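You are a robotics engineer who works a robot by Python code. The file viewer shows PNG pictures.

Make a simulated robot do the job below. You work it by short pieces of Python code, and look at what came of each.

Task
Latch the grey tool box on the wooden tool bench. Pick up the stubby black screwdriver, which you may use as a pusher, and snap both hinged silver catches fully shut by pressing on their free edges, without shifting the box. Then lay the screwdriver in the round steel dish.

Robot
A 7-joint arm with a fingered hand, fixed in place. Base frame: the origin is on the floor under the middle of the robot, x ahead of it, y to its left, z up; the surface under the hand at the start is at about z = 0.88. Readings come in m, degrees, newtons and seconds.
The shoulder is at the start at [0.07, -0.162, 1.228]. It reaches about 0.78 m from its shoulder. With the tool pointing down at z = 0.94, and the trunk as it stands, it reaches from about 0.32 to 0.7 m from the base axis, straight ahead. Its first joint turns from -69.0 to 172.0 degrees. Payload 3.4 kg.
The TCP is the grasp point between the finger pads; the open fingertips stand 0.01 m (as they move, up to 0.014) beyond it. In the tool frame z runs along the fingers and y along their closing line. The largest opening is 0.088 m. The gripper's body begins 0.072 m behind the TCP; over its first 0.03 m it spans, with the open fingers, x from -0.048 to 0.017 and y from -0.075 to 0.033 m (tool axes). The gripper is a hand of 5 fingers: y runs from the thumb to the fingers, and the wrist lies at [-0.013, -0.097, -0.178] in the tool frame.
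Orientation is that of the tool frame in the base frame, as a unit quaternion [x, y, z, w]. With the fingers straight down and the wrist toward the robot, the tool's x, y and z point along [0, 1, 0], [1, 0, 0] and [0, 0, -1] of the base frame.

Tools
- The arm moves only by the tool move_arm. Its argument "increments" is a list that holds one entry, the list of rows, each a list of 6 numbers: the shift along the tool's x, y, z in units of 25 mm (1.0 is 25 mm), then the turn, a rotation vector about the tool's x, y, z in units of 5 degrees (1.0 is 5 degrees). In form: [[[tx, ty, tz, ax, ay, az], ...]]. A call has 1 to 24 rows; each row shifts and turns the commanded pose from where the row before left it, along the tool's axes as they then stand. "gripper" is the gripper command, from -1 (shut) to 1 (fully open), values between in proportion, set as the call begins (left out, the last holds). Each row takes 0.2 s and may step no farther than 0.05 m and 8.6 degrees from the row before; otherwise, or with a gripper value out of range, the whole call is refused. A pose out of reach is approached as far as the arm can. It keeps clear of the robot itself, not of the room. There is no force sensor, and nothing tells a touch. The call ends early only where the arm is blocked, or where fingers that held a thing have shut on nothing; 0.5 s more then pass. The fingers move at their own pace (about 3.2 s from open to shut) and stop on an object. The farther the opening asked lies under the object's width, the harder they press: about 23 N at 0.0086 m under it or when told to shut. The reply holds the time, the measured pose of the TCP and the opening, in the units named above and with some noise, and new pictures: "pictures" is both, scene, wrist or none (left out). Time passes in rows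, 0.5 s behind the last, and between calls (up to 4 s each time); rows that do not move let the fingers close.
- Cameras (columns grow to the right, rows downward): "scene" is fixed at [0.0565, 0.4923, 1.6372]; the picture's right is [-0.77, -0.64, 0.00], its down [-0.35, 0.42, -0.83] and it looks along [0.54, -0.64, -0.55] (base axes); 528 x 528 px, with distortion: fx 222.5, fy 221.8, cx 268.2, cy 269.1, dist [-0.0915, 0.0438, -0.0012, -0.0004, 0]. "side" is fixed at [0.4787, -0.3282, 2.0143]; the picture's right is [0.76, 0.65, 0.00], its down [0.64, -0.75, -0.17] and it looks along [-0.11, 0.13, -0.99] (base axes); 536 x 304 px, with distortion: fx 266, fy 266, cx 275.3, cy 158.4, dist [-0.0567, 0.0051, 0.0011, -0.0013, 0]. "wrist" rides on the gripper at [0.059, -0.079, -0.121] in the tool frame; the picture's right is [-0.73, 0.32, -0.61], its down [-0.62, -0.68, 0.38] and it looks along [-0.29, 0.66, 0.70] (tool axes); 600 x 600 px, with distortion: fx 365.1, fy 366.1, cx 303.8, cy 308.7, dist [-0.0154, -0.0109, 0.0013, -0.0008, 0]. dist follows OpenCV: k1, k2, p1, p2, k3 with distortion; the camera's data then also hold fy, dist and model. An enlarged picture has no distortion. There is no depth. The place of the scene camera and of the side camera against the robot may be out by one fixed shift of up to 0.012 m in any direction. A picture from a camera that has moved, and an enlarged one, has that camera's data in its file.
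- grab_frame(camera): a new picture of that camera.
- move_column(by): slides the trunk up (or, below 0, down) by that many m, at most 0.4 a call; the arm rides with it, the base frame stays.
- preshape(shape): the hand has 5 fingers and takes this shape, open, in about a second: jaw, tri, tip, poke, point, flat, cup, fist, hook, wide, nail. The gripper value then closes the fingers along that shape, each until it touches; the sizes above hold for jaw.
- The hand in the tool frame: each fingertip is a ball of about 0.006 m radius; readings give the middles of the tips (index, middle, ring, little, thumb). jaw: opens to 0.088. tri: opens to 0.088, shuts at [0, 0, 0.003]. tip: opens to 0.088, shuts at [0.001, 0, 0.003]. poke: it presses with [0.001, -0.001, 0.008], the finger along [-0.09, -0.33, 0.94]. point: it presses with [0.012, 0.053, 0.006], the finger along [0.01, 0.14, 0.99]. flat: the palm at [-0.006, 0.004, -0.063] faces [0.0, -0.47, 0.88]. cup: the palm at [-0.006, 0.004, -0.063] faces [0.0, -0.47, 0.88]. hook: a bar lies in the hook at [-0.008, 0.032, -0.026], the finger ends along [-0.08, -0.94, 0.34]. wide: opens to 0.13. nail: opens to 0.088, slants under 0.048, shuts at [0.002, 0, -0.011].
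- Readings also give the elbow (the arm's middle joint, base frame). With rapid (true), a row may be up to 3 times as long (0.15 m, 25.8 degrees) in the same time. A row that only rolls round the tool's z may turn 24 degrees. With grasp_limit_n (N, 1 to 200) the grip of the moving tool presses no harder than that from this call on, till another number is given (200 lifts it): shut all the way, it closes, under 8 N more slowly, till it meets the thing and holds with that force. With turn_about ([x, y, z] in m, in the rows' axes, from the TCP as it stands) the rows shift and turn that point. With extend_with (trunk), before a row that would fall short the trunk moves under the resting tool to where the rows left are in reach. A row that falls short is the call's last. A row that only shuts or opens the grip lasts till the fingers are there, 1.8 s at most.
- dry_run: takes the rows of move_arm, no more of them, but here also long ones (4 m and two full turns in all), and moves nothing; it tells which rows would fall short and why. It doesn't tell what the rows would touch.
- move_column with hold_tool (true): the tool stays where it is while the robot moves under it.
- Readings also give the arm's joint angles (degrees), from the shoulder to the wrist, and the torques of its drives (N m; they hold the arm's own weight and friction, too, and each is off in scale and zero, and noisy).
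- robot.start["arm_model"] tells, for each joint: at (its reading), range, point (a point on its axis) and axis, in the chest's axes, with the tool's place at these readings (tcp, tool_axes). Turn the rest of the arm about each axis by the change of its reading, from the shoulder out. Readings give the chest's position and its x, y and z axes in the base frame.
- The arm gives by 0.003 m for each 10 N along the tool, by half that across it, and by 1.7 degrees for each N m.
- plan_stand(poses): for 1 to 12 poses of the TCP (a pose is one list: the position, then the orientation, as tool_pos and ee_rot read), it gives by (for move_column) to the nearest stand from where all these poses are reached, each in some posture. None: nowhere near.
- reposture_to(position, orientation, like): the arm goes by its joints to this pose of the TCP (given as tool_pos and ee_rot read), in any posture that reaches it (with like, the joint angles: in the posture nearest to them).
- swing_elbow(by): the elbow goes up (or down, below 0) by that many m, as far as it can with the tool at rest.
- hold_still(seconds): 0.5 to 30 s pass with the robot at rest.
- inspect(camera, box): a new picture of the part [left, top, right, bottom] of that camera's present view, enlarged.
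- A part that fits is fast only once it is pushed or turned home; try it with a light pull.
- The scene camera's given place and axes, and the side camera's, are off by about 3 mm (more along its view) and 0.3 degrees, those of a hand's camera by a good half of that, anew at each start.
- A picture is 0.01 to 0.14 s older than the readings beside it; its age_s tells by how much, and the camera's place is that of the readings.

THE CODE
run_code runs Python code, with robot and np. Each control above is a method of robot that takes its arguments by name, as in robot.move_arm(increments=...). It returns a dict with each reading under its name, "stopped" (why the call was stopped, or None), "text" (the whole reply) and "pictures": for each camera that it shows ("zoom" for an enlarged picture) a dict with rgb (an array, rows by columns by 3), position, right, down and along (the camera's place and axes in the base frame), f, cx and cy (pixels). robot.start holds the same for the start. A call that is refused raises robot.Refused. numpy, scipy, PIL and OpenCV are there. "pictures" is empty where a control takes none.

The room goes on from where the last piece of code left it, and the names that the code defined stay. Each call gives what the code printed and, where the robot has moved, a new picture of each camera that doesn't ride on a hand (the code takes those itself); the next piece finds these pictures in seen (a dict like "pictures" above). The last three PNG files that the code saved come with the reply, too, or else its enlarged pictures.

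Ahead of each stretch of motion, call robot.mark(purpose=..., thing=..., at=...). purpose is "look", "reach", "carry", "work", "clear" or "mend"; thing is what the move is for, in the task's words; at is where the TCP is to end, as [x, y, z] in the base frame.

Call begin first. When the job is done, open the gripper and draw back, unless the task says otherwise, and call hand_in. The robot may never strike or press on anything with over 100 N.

Request:
begin()

```text
The code runs in /workdir/runs/start0.
time_s: 0.0
tool_pos: [0.5416, -0.0918, 1.1428]
ee_rot: [0.708, 0.706, 0.0, 0.0]
gripper_width: 0.0879
shape: jaw
fingertips: [[0.0052, 0.0488, 0.0024], [-0.0095, 0.0497, 0.0027], [-0.0234, 0.0498, 0.0004], [-0.0356, 0.0485, -0.0158], [-0.0004, -0.0501, 0.0008]]
joint angles: [109.3, 38.7, -97.1, 106.6, -108.9, 77.0, -109.0]
joint torques: [10.87, -0.3, 5.82, -3.1, -0.49, -0.14, -0.09]
elbow: [0.3153, -0.3349, 1.311]
trunk travel left (down, up): [-0.715, 0.225]
chest position: [0.001, -0.0024, 1.2277]
chest axes: [[1.0, 0.0004, -0.0009], [-0.0004, 1.0, 0.0015], [0.0009, -0.0015, 1.0]]
at 0 s; pictures: scene, side
```

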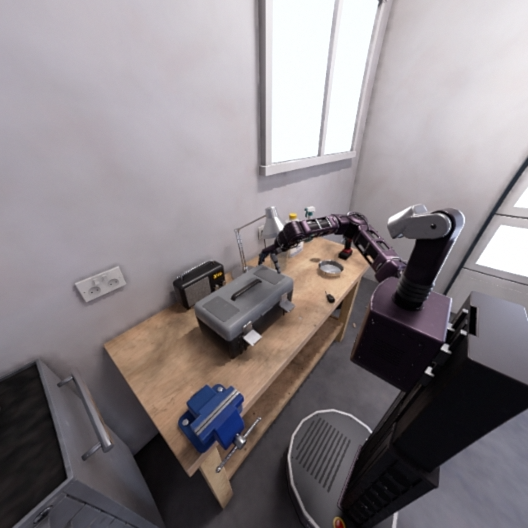

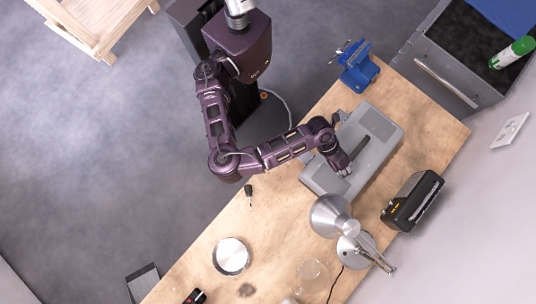

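```python
print(robot.start.keys())
print(robot.start['arm_model'])
for k,v in robot.start['pictures'].items():
    print(k,{a:b for a,b in v.items() if a!='rgb'})
r1=robot.inspect(camera='scene',box=[190,255,310,375])
r2=robot.inspect(camera='scene',box=[280,240,370,330])
r3=robot.inspect(camera='side',box=[200,170,300,290])
print(r1['text'])
print({a:b for a,b in r1['pictures']['zoom'].items() if a!='rgb'})
```

```text
dict_keys(['stopped', 'text', 'time_s', 'tool_pos', 'ee_rot', 'gripper_width', 'shape', 'fingertips', 'joint angles', 'joint torques', 'elbow', 'trunk travel left (down, up)', 'chest position', 'chest axes', 'pictures', 'arm_model'])
{'at': [109.26, 38.73, -97.13, 106.62, -108.92, 76.95, -108.99], 'range': [[-66.0, 170.0], [-23.0, 147.0], [-147.0, 147.0], [2.0, 144.0], [-164.0, 164.0], [-81.0, 81.0], [-172.0, 172.0]], 'point': [[0.0689, -0.0933, 0.0002], [0.0689, -0.1598, 0.0003], [0.1371, -0.2178, 0.0243], [0.3142, -0.3309, 0.0828], [0.372, -0.2648, 0.0914], [0.4413, -0.1013, 0.093], [0.4744, -0.1014, 0.0491]], 'axis': [[0.0, -1.0, 0.0015], [0.3308, -0.0014, -0.9437], [0.7361, -0.6253, 0.259], [-0.2549, 0.0983, 0.9619], [0.3902, 0.9207, 0.0094], [-0.7543, 0.3255, -0.5702], [0.6024, -0.002, -0.7982]], 'slides': [False, False, False, False, False, False, False], 'tcp': [0.5383, -0.0891, -0.0847], 'tool_axes': [[0.0013, 1.0, -0.0016], [1.0, -0.0013, 0.0008], [0.0008, -0.0016, -1.0]]}
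scene {'position': array([0.0565, 0.4923, 1.6372]), 'right': array([-0.7658, -0.643 ,  0.    ]), 'down': array([-0.3544,  0.4221, -0.8344]), 'along': array([ 0.5366, -0.639 , -0.5512]), 'f': 222.5, 'cx': 268.2, 'cy': 269.1, 'fy': 221.8, 'dist': array([-0.0915,  0.0438, -0.0012, -0.0004,  0.    ]), 'model': 'radial', 'age_s': 0.102}
wrist {'position': array([ 0.4616, -0.0333,  1.264 ]), 'right': array([ 0.3233, -0.7266,  0.6061]), 'down': array([-0.6817, -0.6232, -0.3833]), 'along': array([ 0.6563, -0.2893, -0.6969]), 'f': 365.1, 'cx': 303.8, 'cy': 308.7, 'fy': 366.1, 'dist': array([-0.0154, -0.0109,  0.0013, -0.0008,  0.    ]), 'model': 'radial', 'age_s': 0.098}
side {'position': array([ 0.4787, -0.3282,  2.0143]), 'right': array([0.758 , 0.6522, 0.    ]), 'down': array([ 0.6426, -0.7468, -0.1714]), 'along': array([-0.1118,  0.1299, -0.9852]), 'f': 266.0, 'cx': 275.3, 'cy': 158.4, 'fy': 266.0, 'dist': array([-0.0567,  0.0051,  0.0011, -0.0013,  0.    ]), 'model': 'radial', 'age_s': 0.082}
4.27 times; it has an f, cx and cy of its own
{'position': array([0.0565, 0.4923, 1.6372]), 'right': array([-0.7658, -0.643 ,  0.    ]), 'down': array([-0.3544,  0.4221, -0.8344]), 'along': array([ 0.5366, -0.639 , -0.5512]), 'f': 949.0, 'cx': 344.3, 'cy': 60.8, 'age_s': 0.102}
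at 0 s; pictures: 002_zoom.png, 003_zoom.png, 004_zoom.png
```

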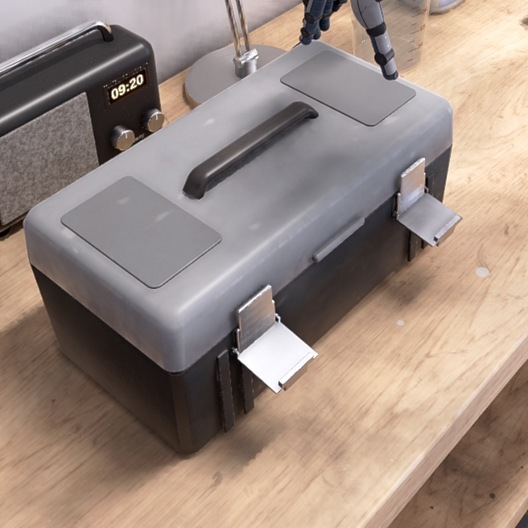

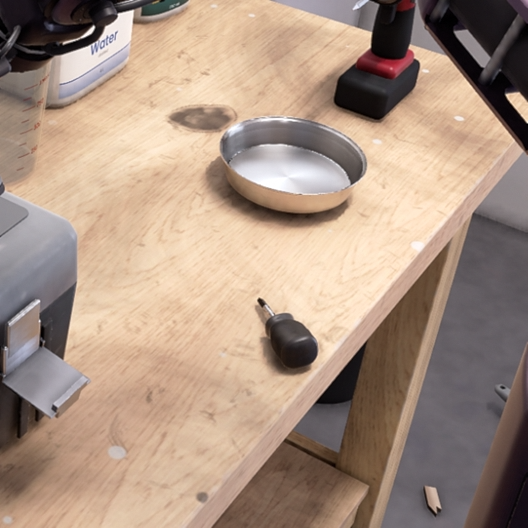

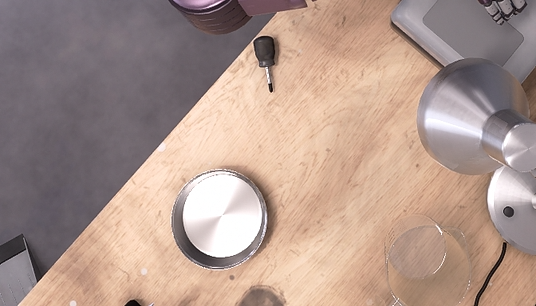

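```python
from PIL import Image
import cv2
def save(p,name,scale=1):
    im=Image.fromarray(p['rgb'])
    if scale!=1: im=im.resize((int(im.width*scale),int(im.height*scale)),Image.LANCZOS)
    im.save(name)
zA=robot.inspect(camera='scene',box=[232,313,276,357])['pictures']['zoom']
zB=robot.inspect(camera='scene',box=[266,282,310,326])['pictures']['zoom']
save(zA,'zA.png',2);save(zB,'zB.png',2)
save(robot.start['pictures']['wrist'],'w0.png',1.5)
for z in (zA,zB): print(z['f'],z['cx'],z['cy'],z['rgb'].shape)
```

```text
2583.7 431.6 -514.0 (528, 528, 3)
2628.7 28.0 -153.3 (528, 528, 3)
at 0 s; pictures: zA.png, zB.png, w0.png
```

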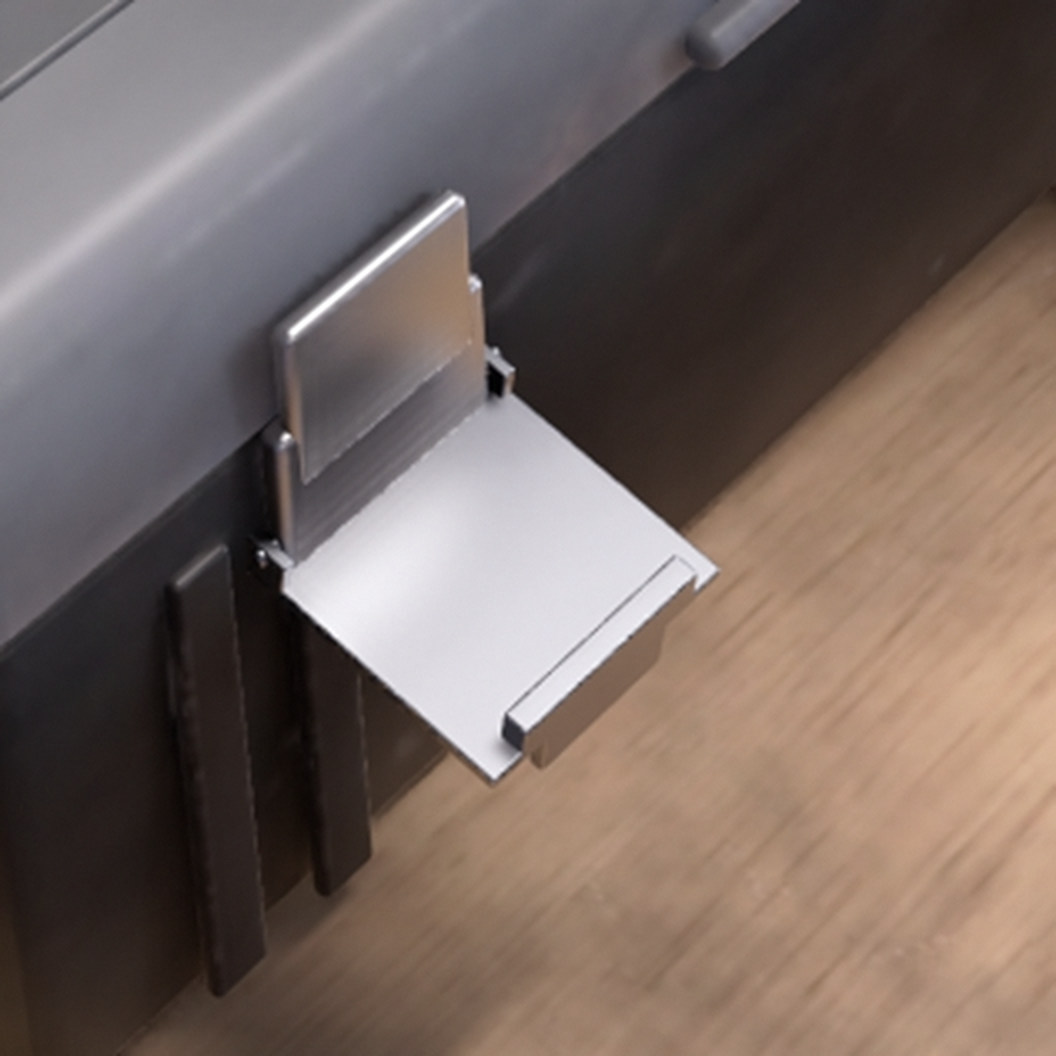

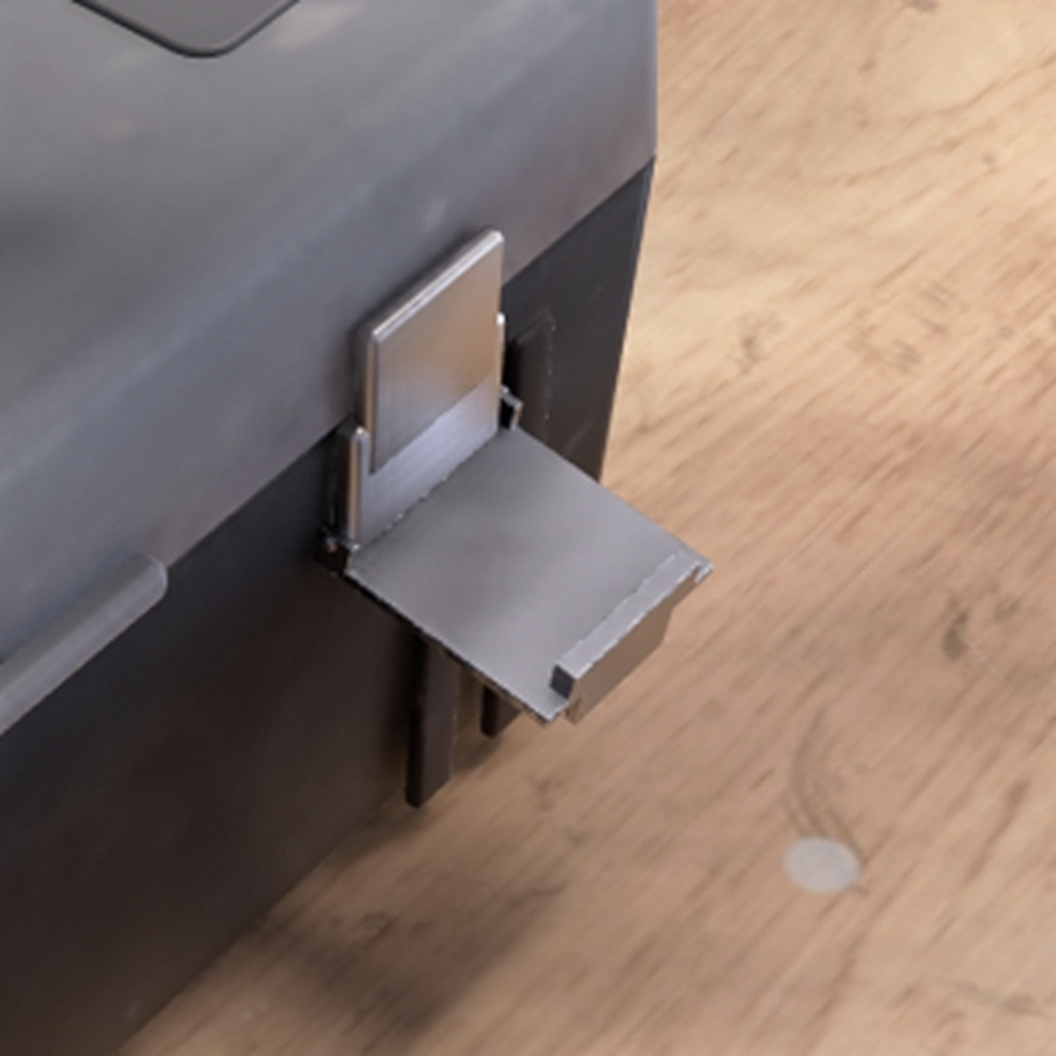

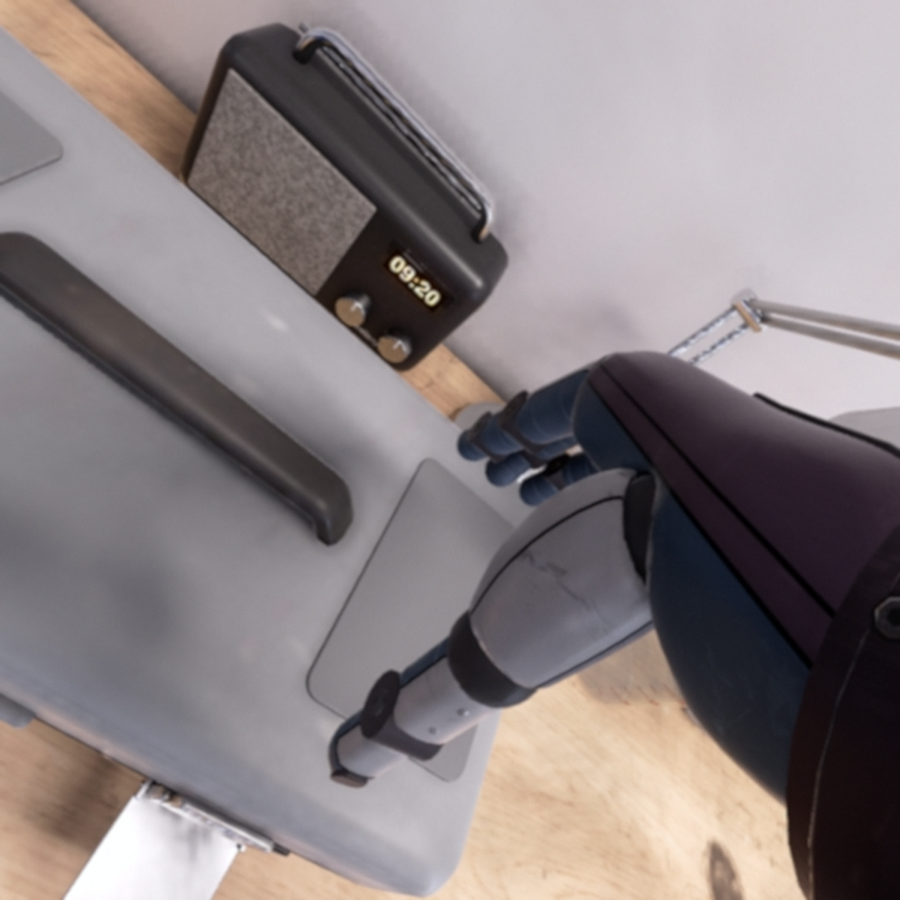

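```python
sA=robot.inspect(camera='side',box=[285,90,415,210])['pictures']['zoom']
wA=robot.inspect(camera='wrist',box=[0,400,300,600])['pictures']['zoom']
sB=robot.inspect(camera='side',box=[315,98,375,138])['pictures']['zoom']
save(sA,'sA.png',2.5);save(wA,'wA.png',2);save(sB,'sB.png',2)
for z in (sA,wA,sB): print(z['f'],z['cx'],z['cy'],z['rgb'].shape)
```

```text
665.0 77.0 175.0 (306, 536, 3)
700.7 606.9 -30.7 (600, 600, 3)
1997.9 -260.8 459.6 (306, 536, 3)
at 0 s; pictures: sA.png, wA.png, sB.png
```

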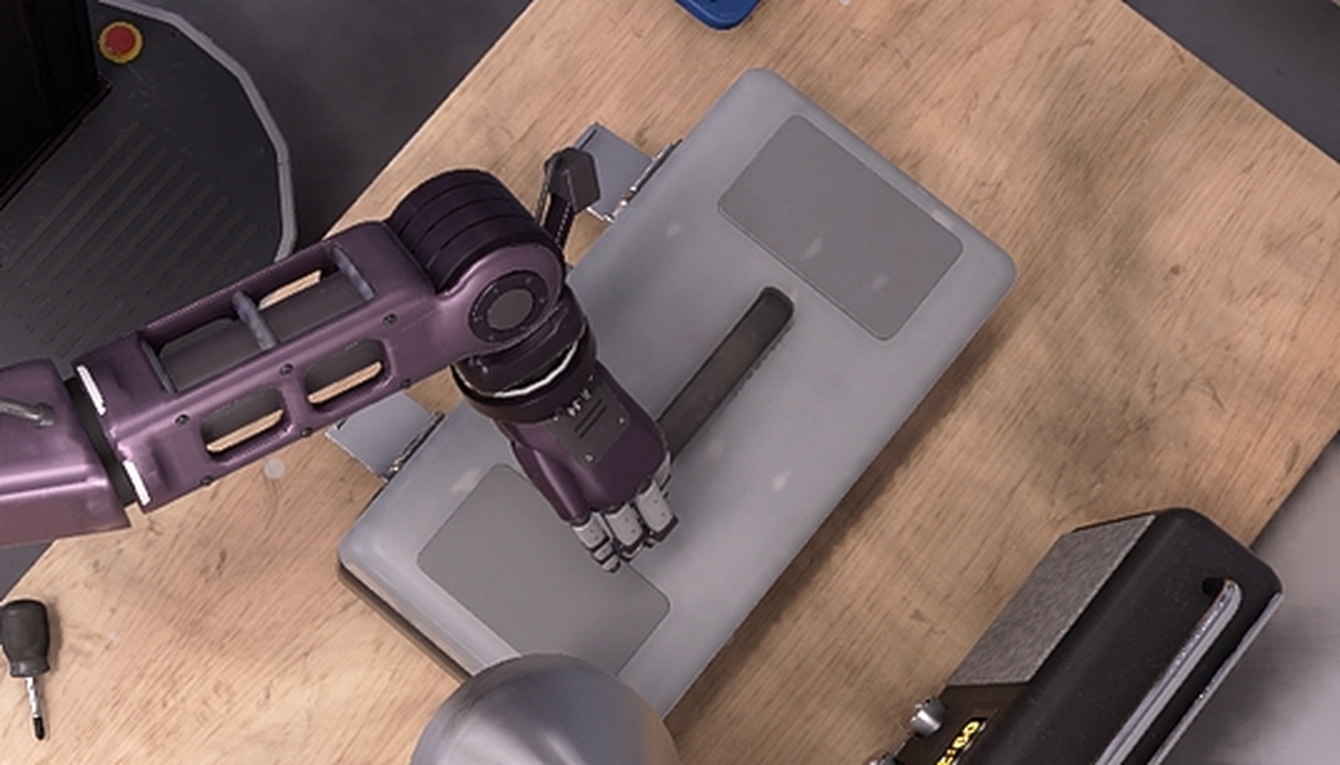

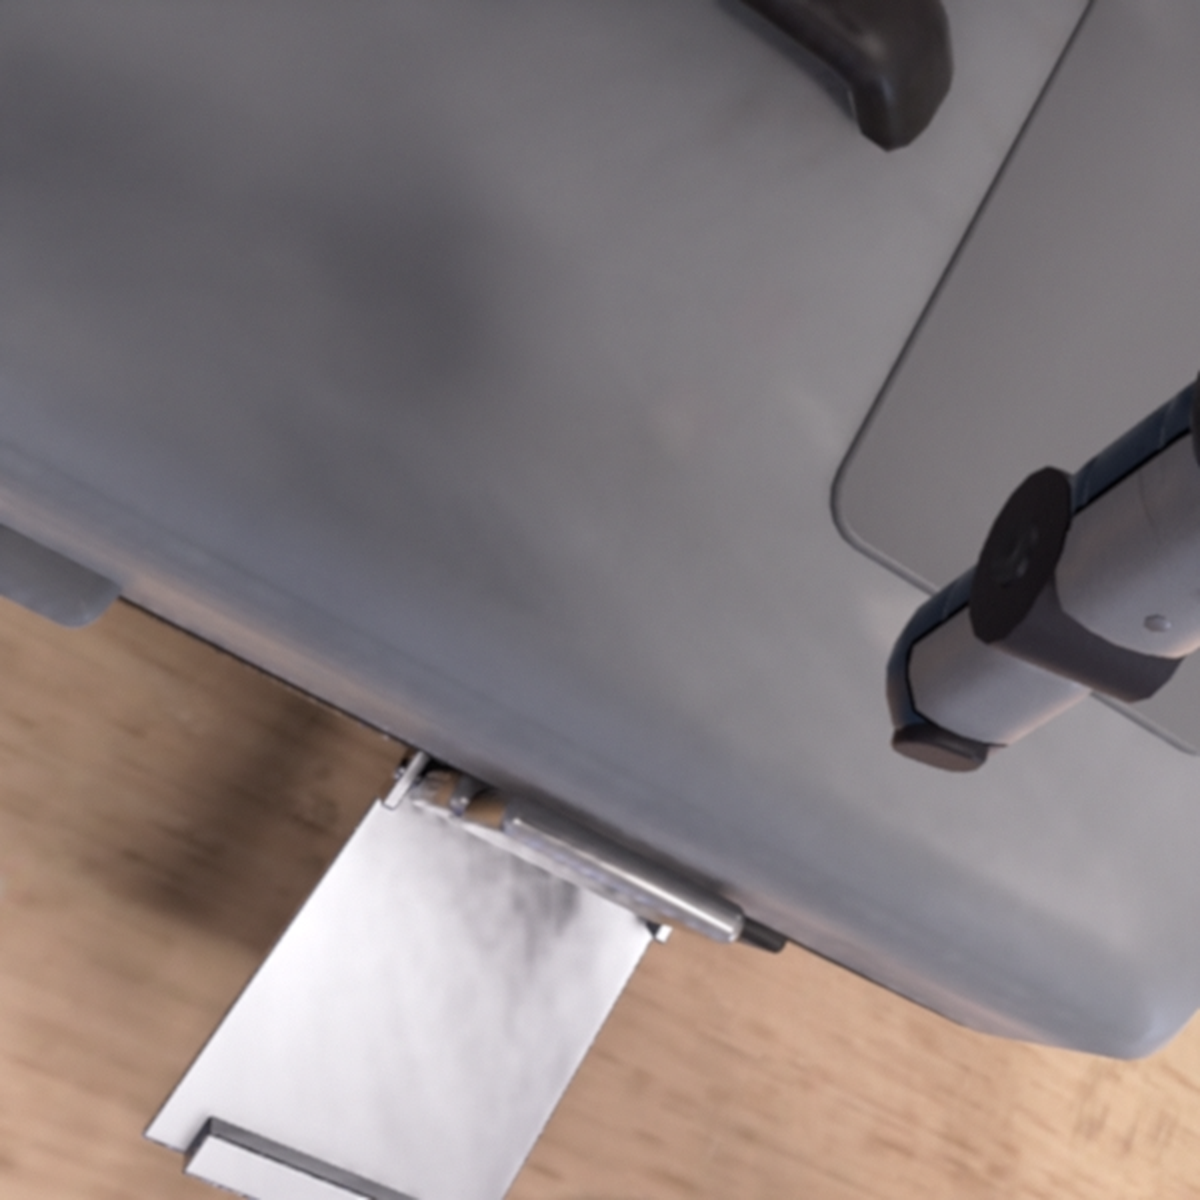

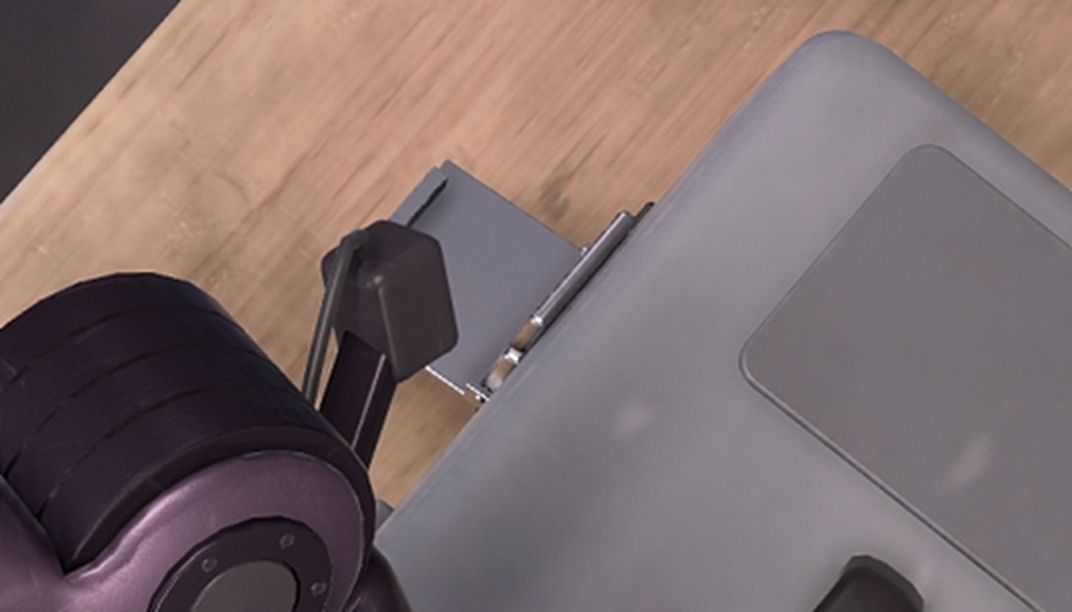

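```python
from scipy.spatial.transform import Rotation as Rot
def ray(p,u,v,s=1):
    # pixel in picture enlarged by s
    u=(u+0.5)/s-0.5; v=(v+0.5)/s-0.5
    fy=p.get('fy',p['f'])
    if p.get('dist') is not None:
        K=np.array([[p['f'],0,p['cx']],[0,fy,p['cy']],[0,0,1.]])
        x,y=cv2.undistortPoints(np.array([[[u,v]]],float),K,np.array(p['dist'],float))[0,0]
    else:
        x=(u-p['cx'])/p['f'];y=(v-p['cy'])/fy
    d=x*np.array(p['right'])+y*np.array(p['down'])+np.array(p['along'])
    return np.array(p['position'],float),d/np.linalg.norm(d)
def tri(*rays):
    A=np.zeros((3,3));b=np.zeros(3)
    for o,d in rays:
        M=np.eye(3)-np.outer(d,d);A+=M;b+=M@o
    X=np.linalg.solve(A,b)
    return X,[round(1000*np.linalg.norm((np.eye(3)-np.outer(d,d))@(X-o)),1) for o,d in rays]
def onz(r,z):
    o,d=r;return o+d*(z-o[2])/d[2]
def proj(p,X,s=1):
    X=np.atleast_2d(X)-np.array(p['position'])
    Rm=np.linalg.inv(np.array([p['right'],p['down'],p['along']]).T)
    c=X@Rm.T
    fy=p.get('fy',p['f'])
    if p.get('dist') is not None:
        K=np.array([[p['f'],0,p['cx']],[0,fy,p['cy']],[0,0,1.]])
        uv=cv2.projectPoints(c,np.zeros(3),np.zeros(3),K,np.array(p['dist'],float))[0][:,0]
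    else:
        uv=np.stack([c[:,0]/c[:,2]*p['f']+p['cx'],c[:,1]/c[:,2]*fy+p['cy']],1)
    return (uv+0.5)*s-0.5
np.set_printoptions(precision=4,suppress=True,linewidth=160)
print('left catch')
print('free left',tri(ray(zA,493,781,2),ray(sB,446,160,2)))
print('hinge left',tri(ray(zA,283,590,2),ray(sB,582,250,2)))
print('hinge right',tri(ray(zA,512,394,2),ray(sB,464,393,2)))
print('keeper top left',tri(ray(zA,285,330,2),ray(sB,626,213,2)))
print('keeper top right',tri(ray(zA,455,195,2),ray(sB,536,321,2)))
print('right catch scene/side')
print('free right',tri(ray(zB,712,567,2),ray(sA,326,434,2.5)))
print('hinge right',tri(ray(zB,518,427,2),ray(sA,380,476,2.5)))
print('right catch scene/wrist')
print('free left',tri(ray(zB,547,722,2),ray(wA,145,1134,2)))
print('hinge left',tri(ray(zB,345,572,2),ray(wA,378,800,2)))
print('hinge right',tri(ray(zB,518,427,2),ray(wA,655,937,2)))
print('keeper top left',tri(ray(zB,372,330,2),ray(wA,512,820,2)))
print('keeper top right',tri(ray(zB,495,232,2),ray(wA,738,925,2)))
print('lip top left outer',tri(ray(zB,573,676,2),ray(wA,186,1171,2)))
print('lip top left inner',tri(ray(zB,556,662,2),ray(wA,210,1135,2)))
zS=robot.inspect(camera='scene',box=[310,277,354,321])['pictures']['zoom']
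sS=robot.inspect(camera='side',box=[215,175,285,215])['pictures']['zoom']
sC=robot.inspect(camera='side',box=[280,143,340,183])['pictures']['zoom']
save(zS,'zS.png',2);save(sS,'sS.png',2.5);save(sC,'sC.png',2.5)
```

```text
left catch
free left (array([0.424 , 0.1417, 0.9735]), [np.float64(0.6), np.float64(0.6)])
hinge left (array([0.4682, 0.1417, 0.9824]), [np.float64(0.7), np.float64(0.7)])
hinge right (array([0.4687, 0.0896, 0.9813]), [np.float64(0.4), np.float64(0.4)])
keeper top left (array([0.4712, 0.1341, 1.0326]), [np.float64(0.7), np.float64(0.7)])
keeper top right (array([0.4715, 0.0967, 1.0311]), [np.float64(0.6), np.float64(0.6)])
right catch scene/side
free right (array([ 0.4237, -0.1332,  0.9729]), [np.float64(1.1), np.float64(1.1)])
hinge right (array([ 0.4674, -0.1331,  0.982 ]), [np.float64(1.5), np.float64(1.5)])
right catch scene/wrist
free left (array([ 0.4276, -0.0862,  0.9671]), [np.float64(0.4), np.float64(0.4)])
hinge left (array([ 0.4722, -0.0856,  0.977 ]), [np.float64(0.9), np.float64(0.9)])
hinge right (array([ 0.4718, -0.138 ,  0.9766]), [np.float64(0.4), np.float64(0.4)])
keeper top left (array([ 0.4744, -0.0932,  1.0281]), [np.float64(0.4), np.float64(0.4)])
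keeper top right (array([ 0.4751, -0.1306,  1.0266]), [np.float64(0.0), np.float64(0.0)])
lip top left outer (array([ 0.4267, -0.0925,  0.9744]), [np.float64(0.5), np.float64(0.5)])
lip top left inner (array([ 0.4307, -0.0926,  0.9751]), [np.float64(0.3), np.float64(0.3)])
at 0 s; pictures: zS.png, sS.png, sC.png
```

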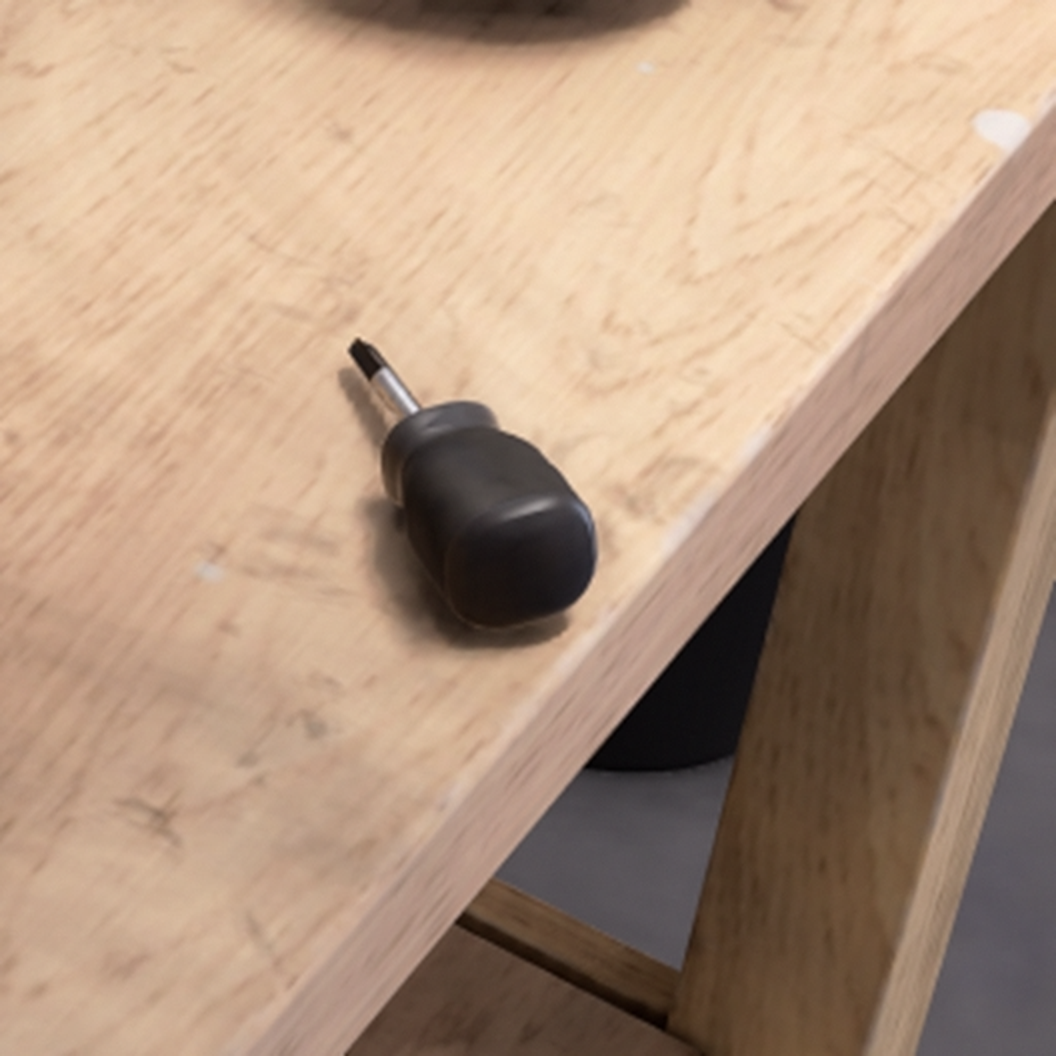

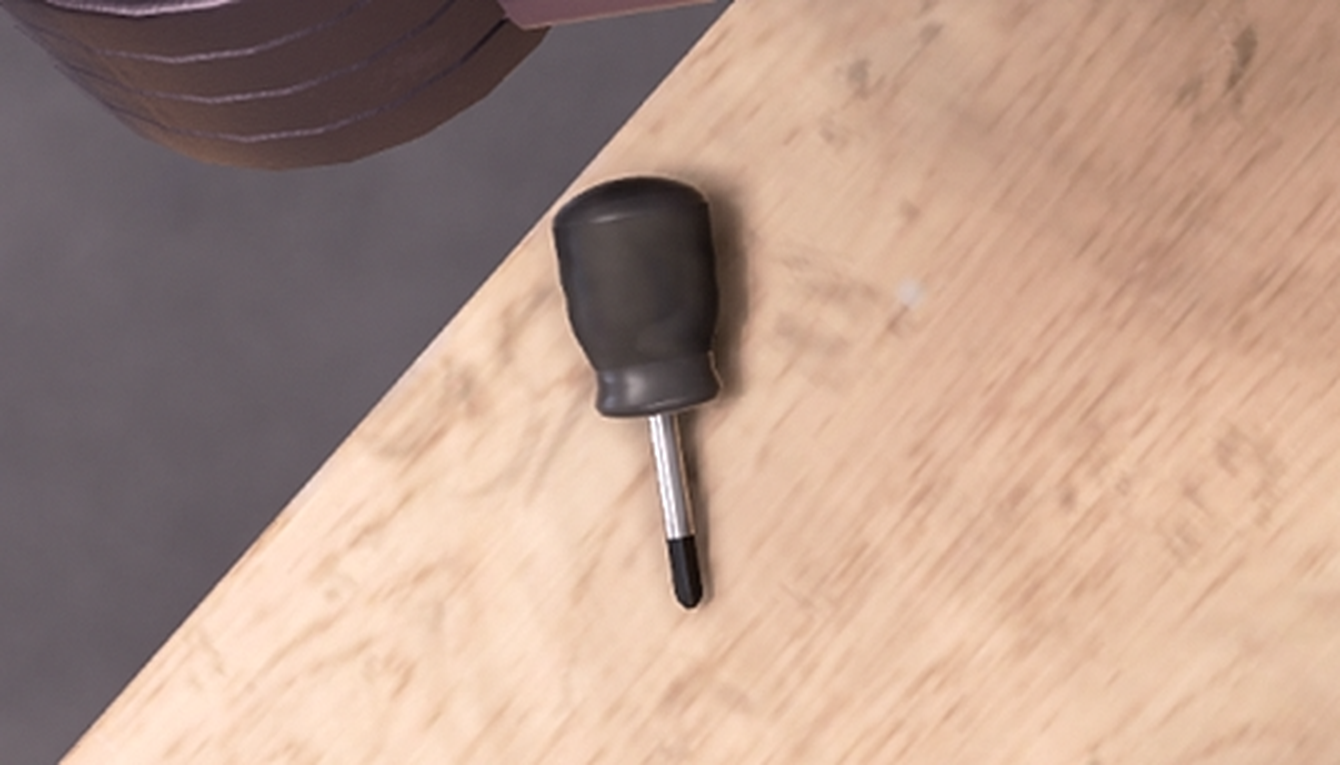

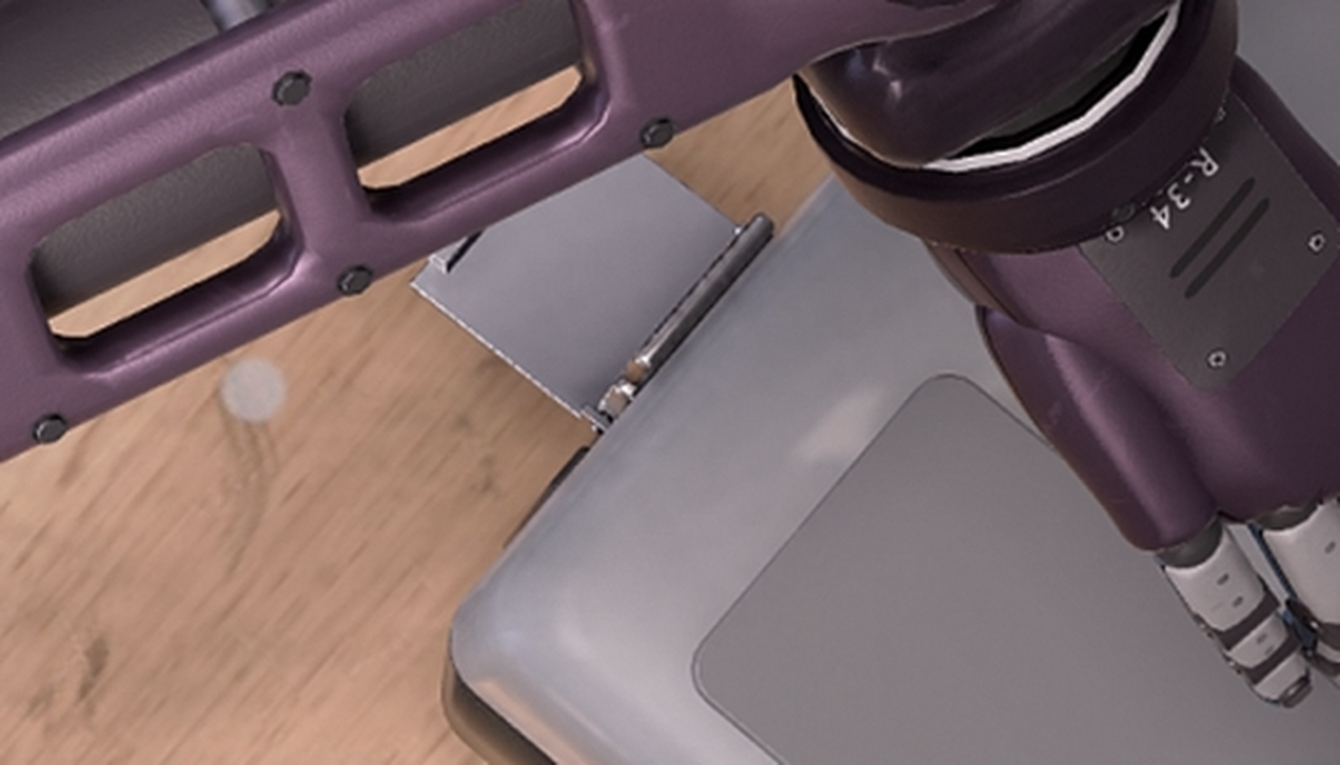

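```python
def tri(*rays):
    A=np.zeros((3,3));b=np.zeros(3)
    for o,d in rays:
        M=np.eye(3)-np.outer(d,d);A+=M;b+=M@o
    X=np.linalg.solve(A,b)
    return X,[float(round(1000*np.linalg.norm((np.eye(3)-np.outer(d,d))@(X-o)),1)) for o,d in rays]
print('spot big',tri(ray(zB,822,865,2),ray(sC,253,390,2.5)))
print('spot small',tri(ray(zS,210,571,2),ray(sS,909,293,2.5)))
print('tip',tri(ray(zS,354,343,2),ray(sS,690,607,2.5)))
print('black/silver',tri(ray(zS,379,373,2),ray(sS,680,537,2.5)))
print('butt',tri(ray(zS,535,570,2),ray(sS,629,178,2.5)))
print('free right',tri(ray(zB,712,567,2),ray(sC,412,286,2.5)))
print('hinge right',tri(ray(zB,518,427,2),ray(sC,580,417,2.5)))
print('keeper tl',tri(ray(zB,372,330,2),ray(sC,762,218,2.5)))
print('keeper tr',tri(ray(zB,495,232,2),ray(sC,642,361,2.5)))
zH=robot.inspect(camera='scene',box=[248,230,298,280])['pictures']['zoom']
sH=robot.inspect(camera='side',box=[310,145,380,185])['pictures']['zoom']
st=robot.start
def pose(r): return np.array(r['tool_pos']),Rot.from_quat(r['ee_rot'])
def tips(r):
    p,R=pose(r);return p+R.apply(np.array(r['fingertips']))
def overlay(p,pts,name,s=2,rad=None,lines=None):
    im=np.array(Image.fromarray(p['rgb']).resize((int(p['rgb'].shape[1]*s),int(p['rgb'].shape[0]*s)),Image.LANCZOS))
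    if pts is not None and len(pts):
      for X,uv in zip(np.atleast_2d(pts),proj(p,pts,s)):
        c=tuple(int(round(x)) for x in uv)
        cv2.circle(im,c,2,(255,0,0),-1)
        if rad: cv2.circle(im,c,int(rad*p['f']*s/np.dot(X-p['position'],p['along'])),(0,255,0),1)
    for L in (lines or []):
        uv=proj(p,np.array(L),s).round().astype(np.int32)
        cv2.polylines(im,[uv],False,(0,255,0),1,cv2.LINE_AA)
    Image.fromarray(im).save(name)
overlay(zH,tips(st),'o1.png',2,0.006);overlay(sH,tips(st),'o2.png',2.5,0.006);overlay(st['pictures']['wrist'],tips(st),'o3.png',2,0.006)
```

```text
spot big (array([ 0.408 , -0.1589,  0.8862]), [1.3, 1.3])
spot small (array([ 0.4005, -0.3176,  0.8867]), [1.9, 1.9])
tip (array([ 0.41  , -0.3998,  0.8935]), [2.4, 2.4])
black/silver (array([ 0.3988, -0.3897,  0.8971]), [2.6, 2.6])
butt (array([ 0.339 , -0.339 ,  0.9077]), [1.6, 1.6])
free right (array([ 0.4241, -0.1336,  0.9725]), [0.9, 0.9])
hinge right (array([ 0.4684, -0.1337,  0.9812]), [0.9, 0.9])
keeper tl (array([ 0.4709, -0.0893,  1.0323]), [1.0, 1.0])
keeper tr (array([ 0.4711, -0.1265,  1.0311]), [1.0, 1.0])
at 0 s; pictures: o1.png, o2.png, o3.png
```

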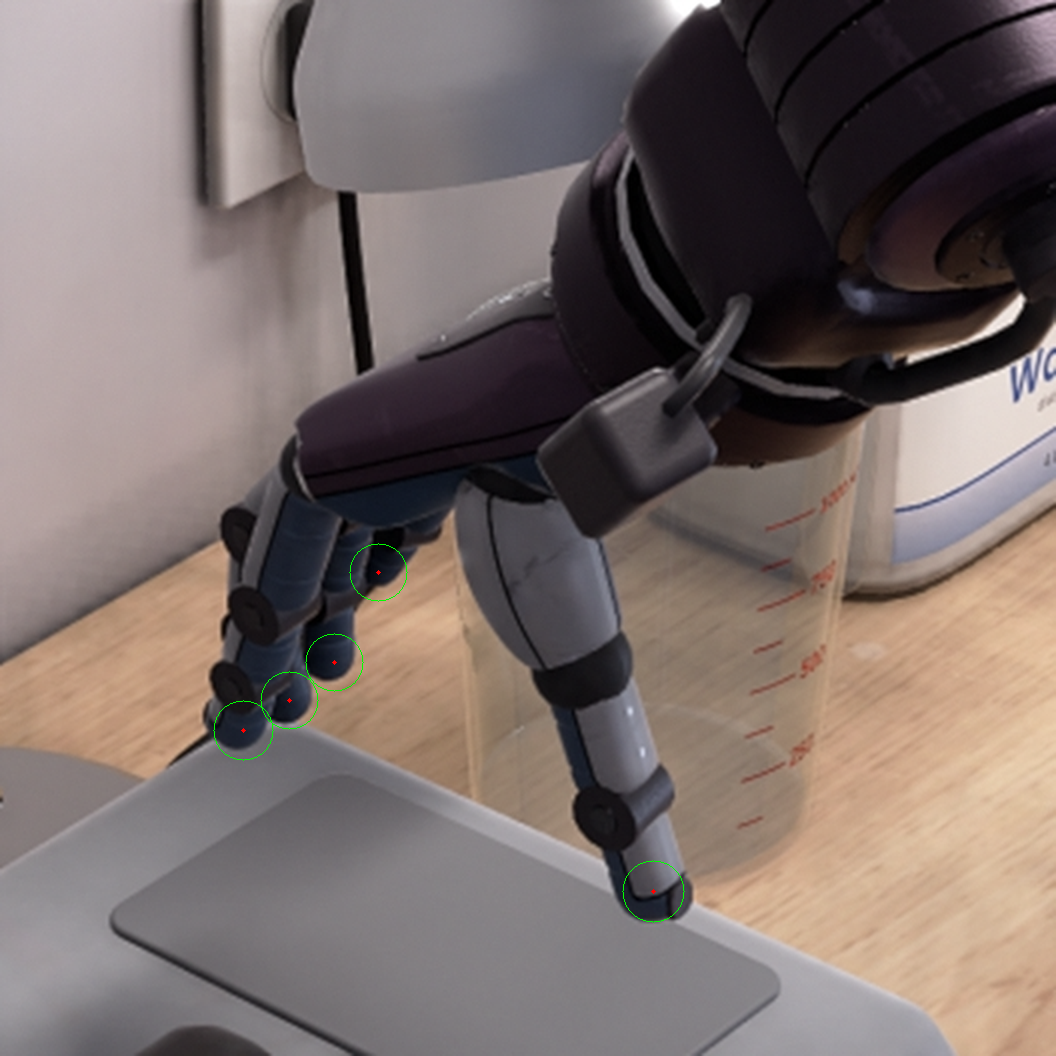

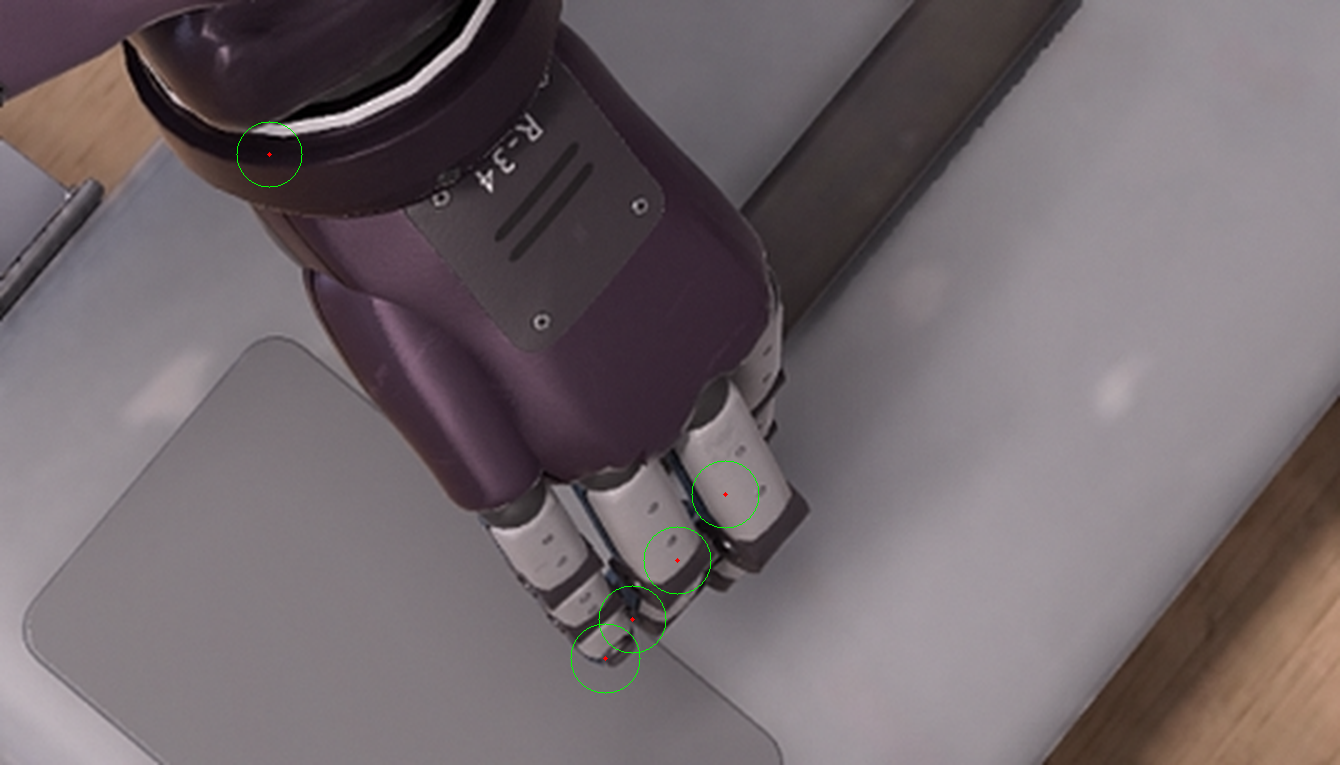

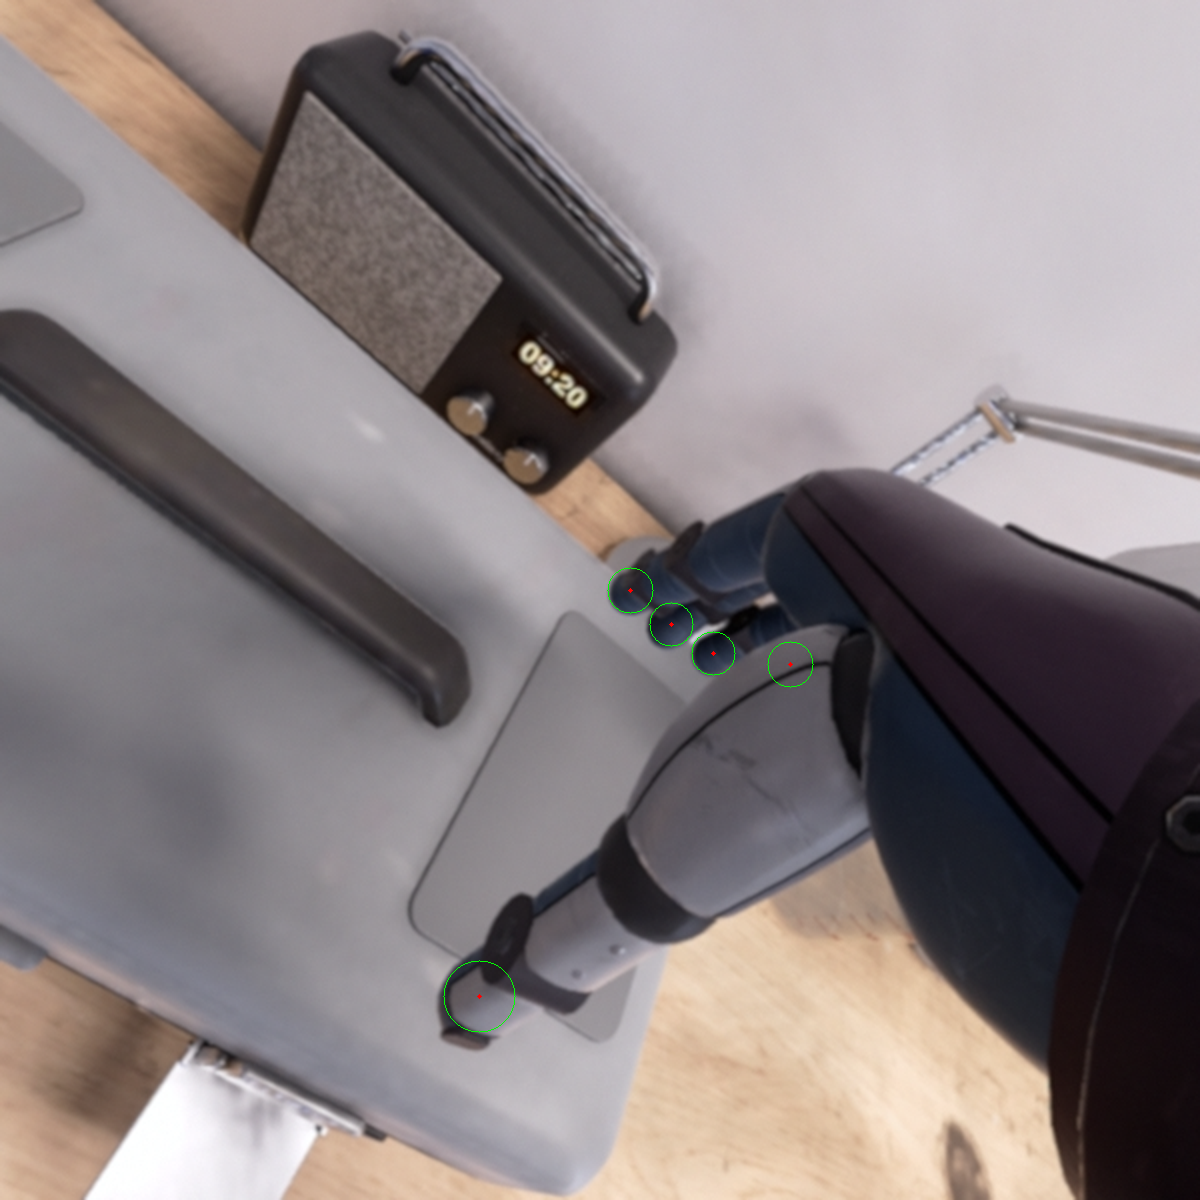

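```python
zD=robot.inspect(camera='scene',box=[225,190,365,330])['pictures']['zoom']
sD=robot.inspect(camera='side',box=[170,175,400,304])['pictures']['zoom']
zD2=robot.inspect(camera='scene',box=[300,235,370,305])['pictures']['zoom']
save(zD,'zD.png',2);save(sD,'sD.png',2.5);save(zD2,'zD2.png',2)
```

```text
at 0 s; pictures: zD.png, sD.png, zD2.png
```

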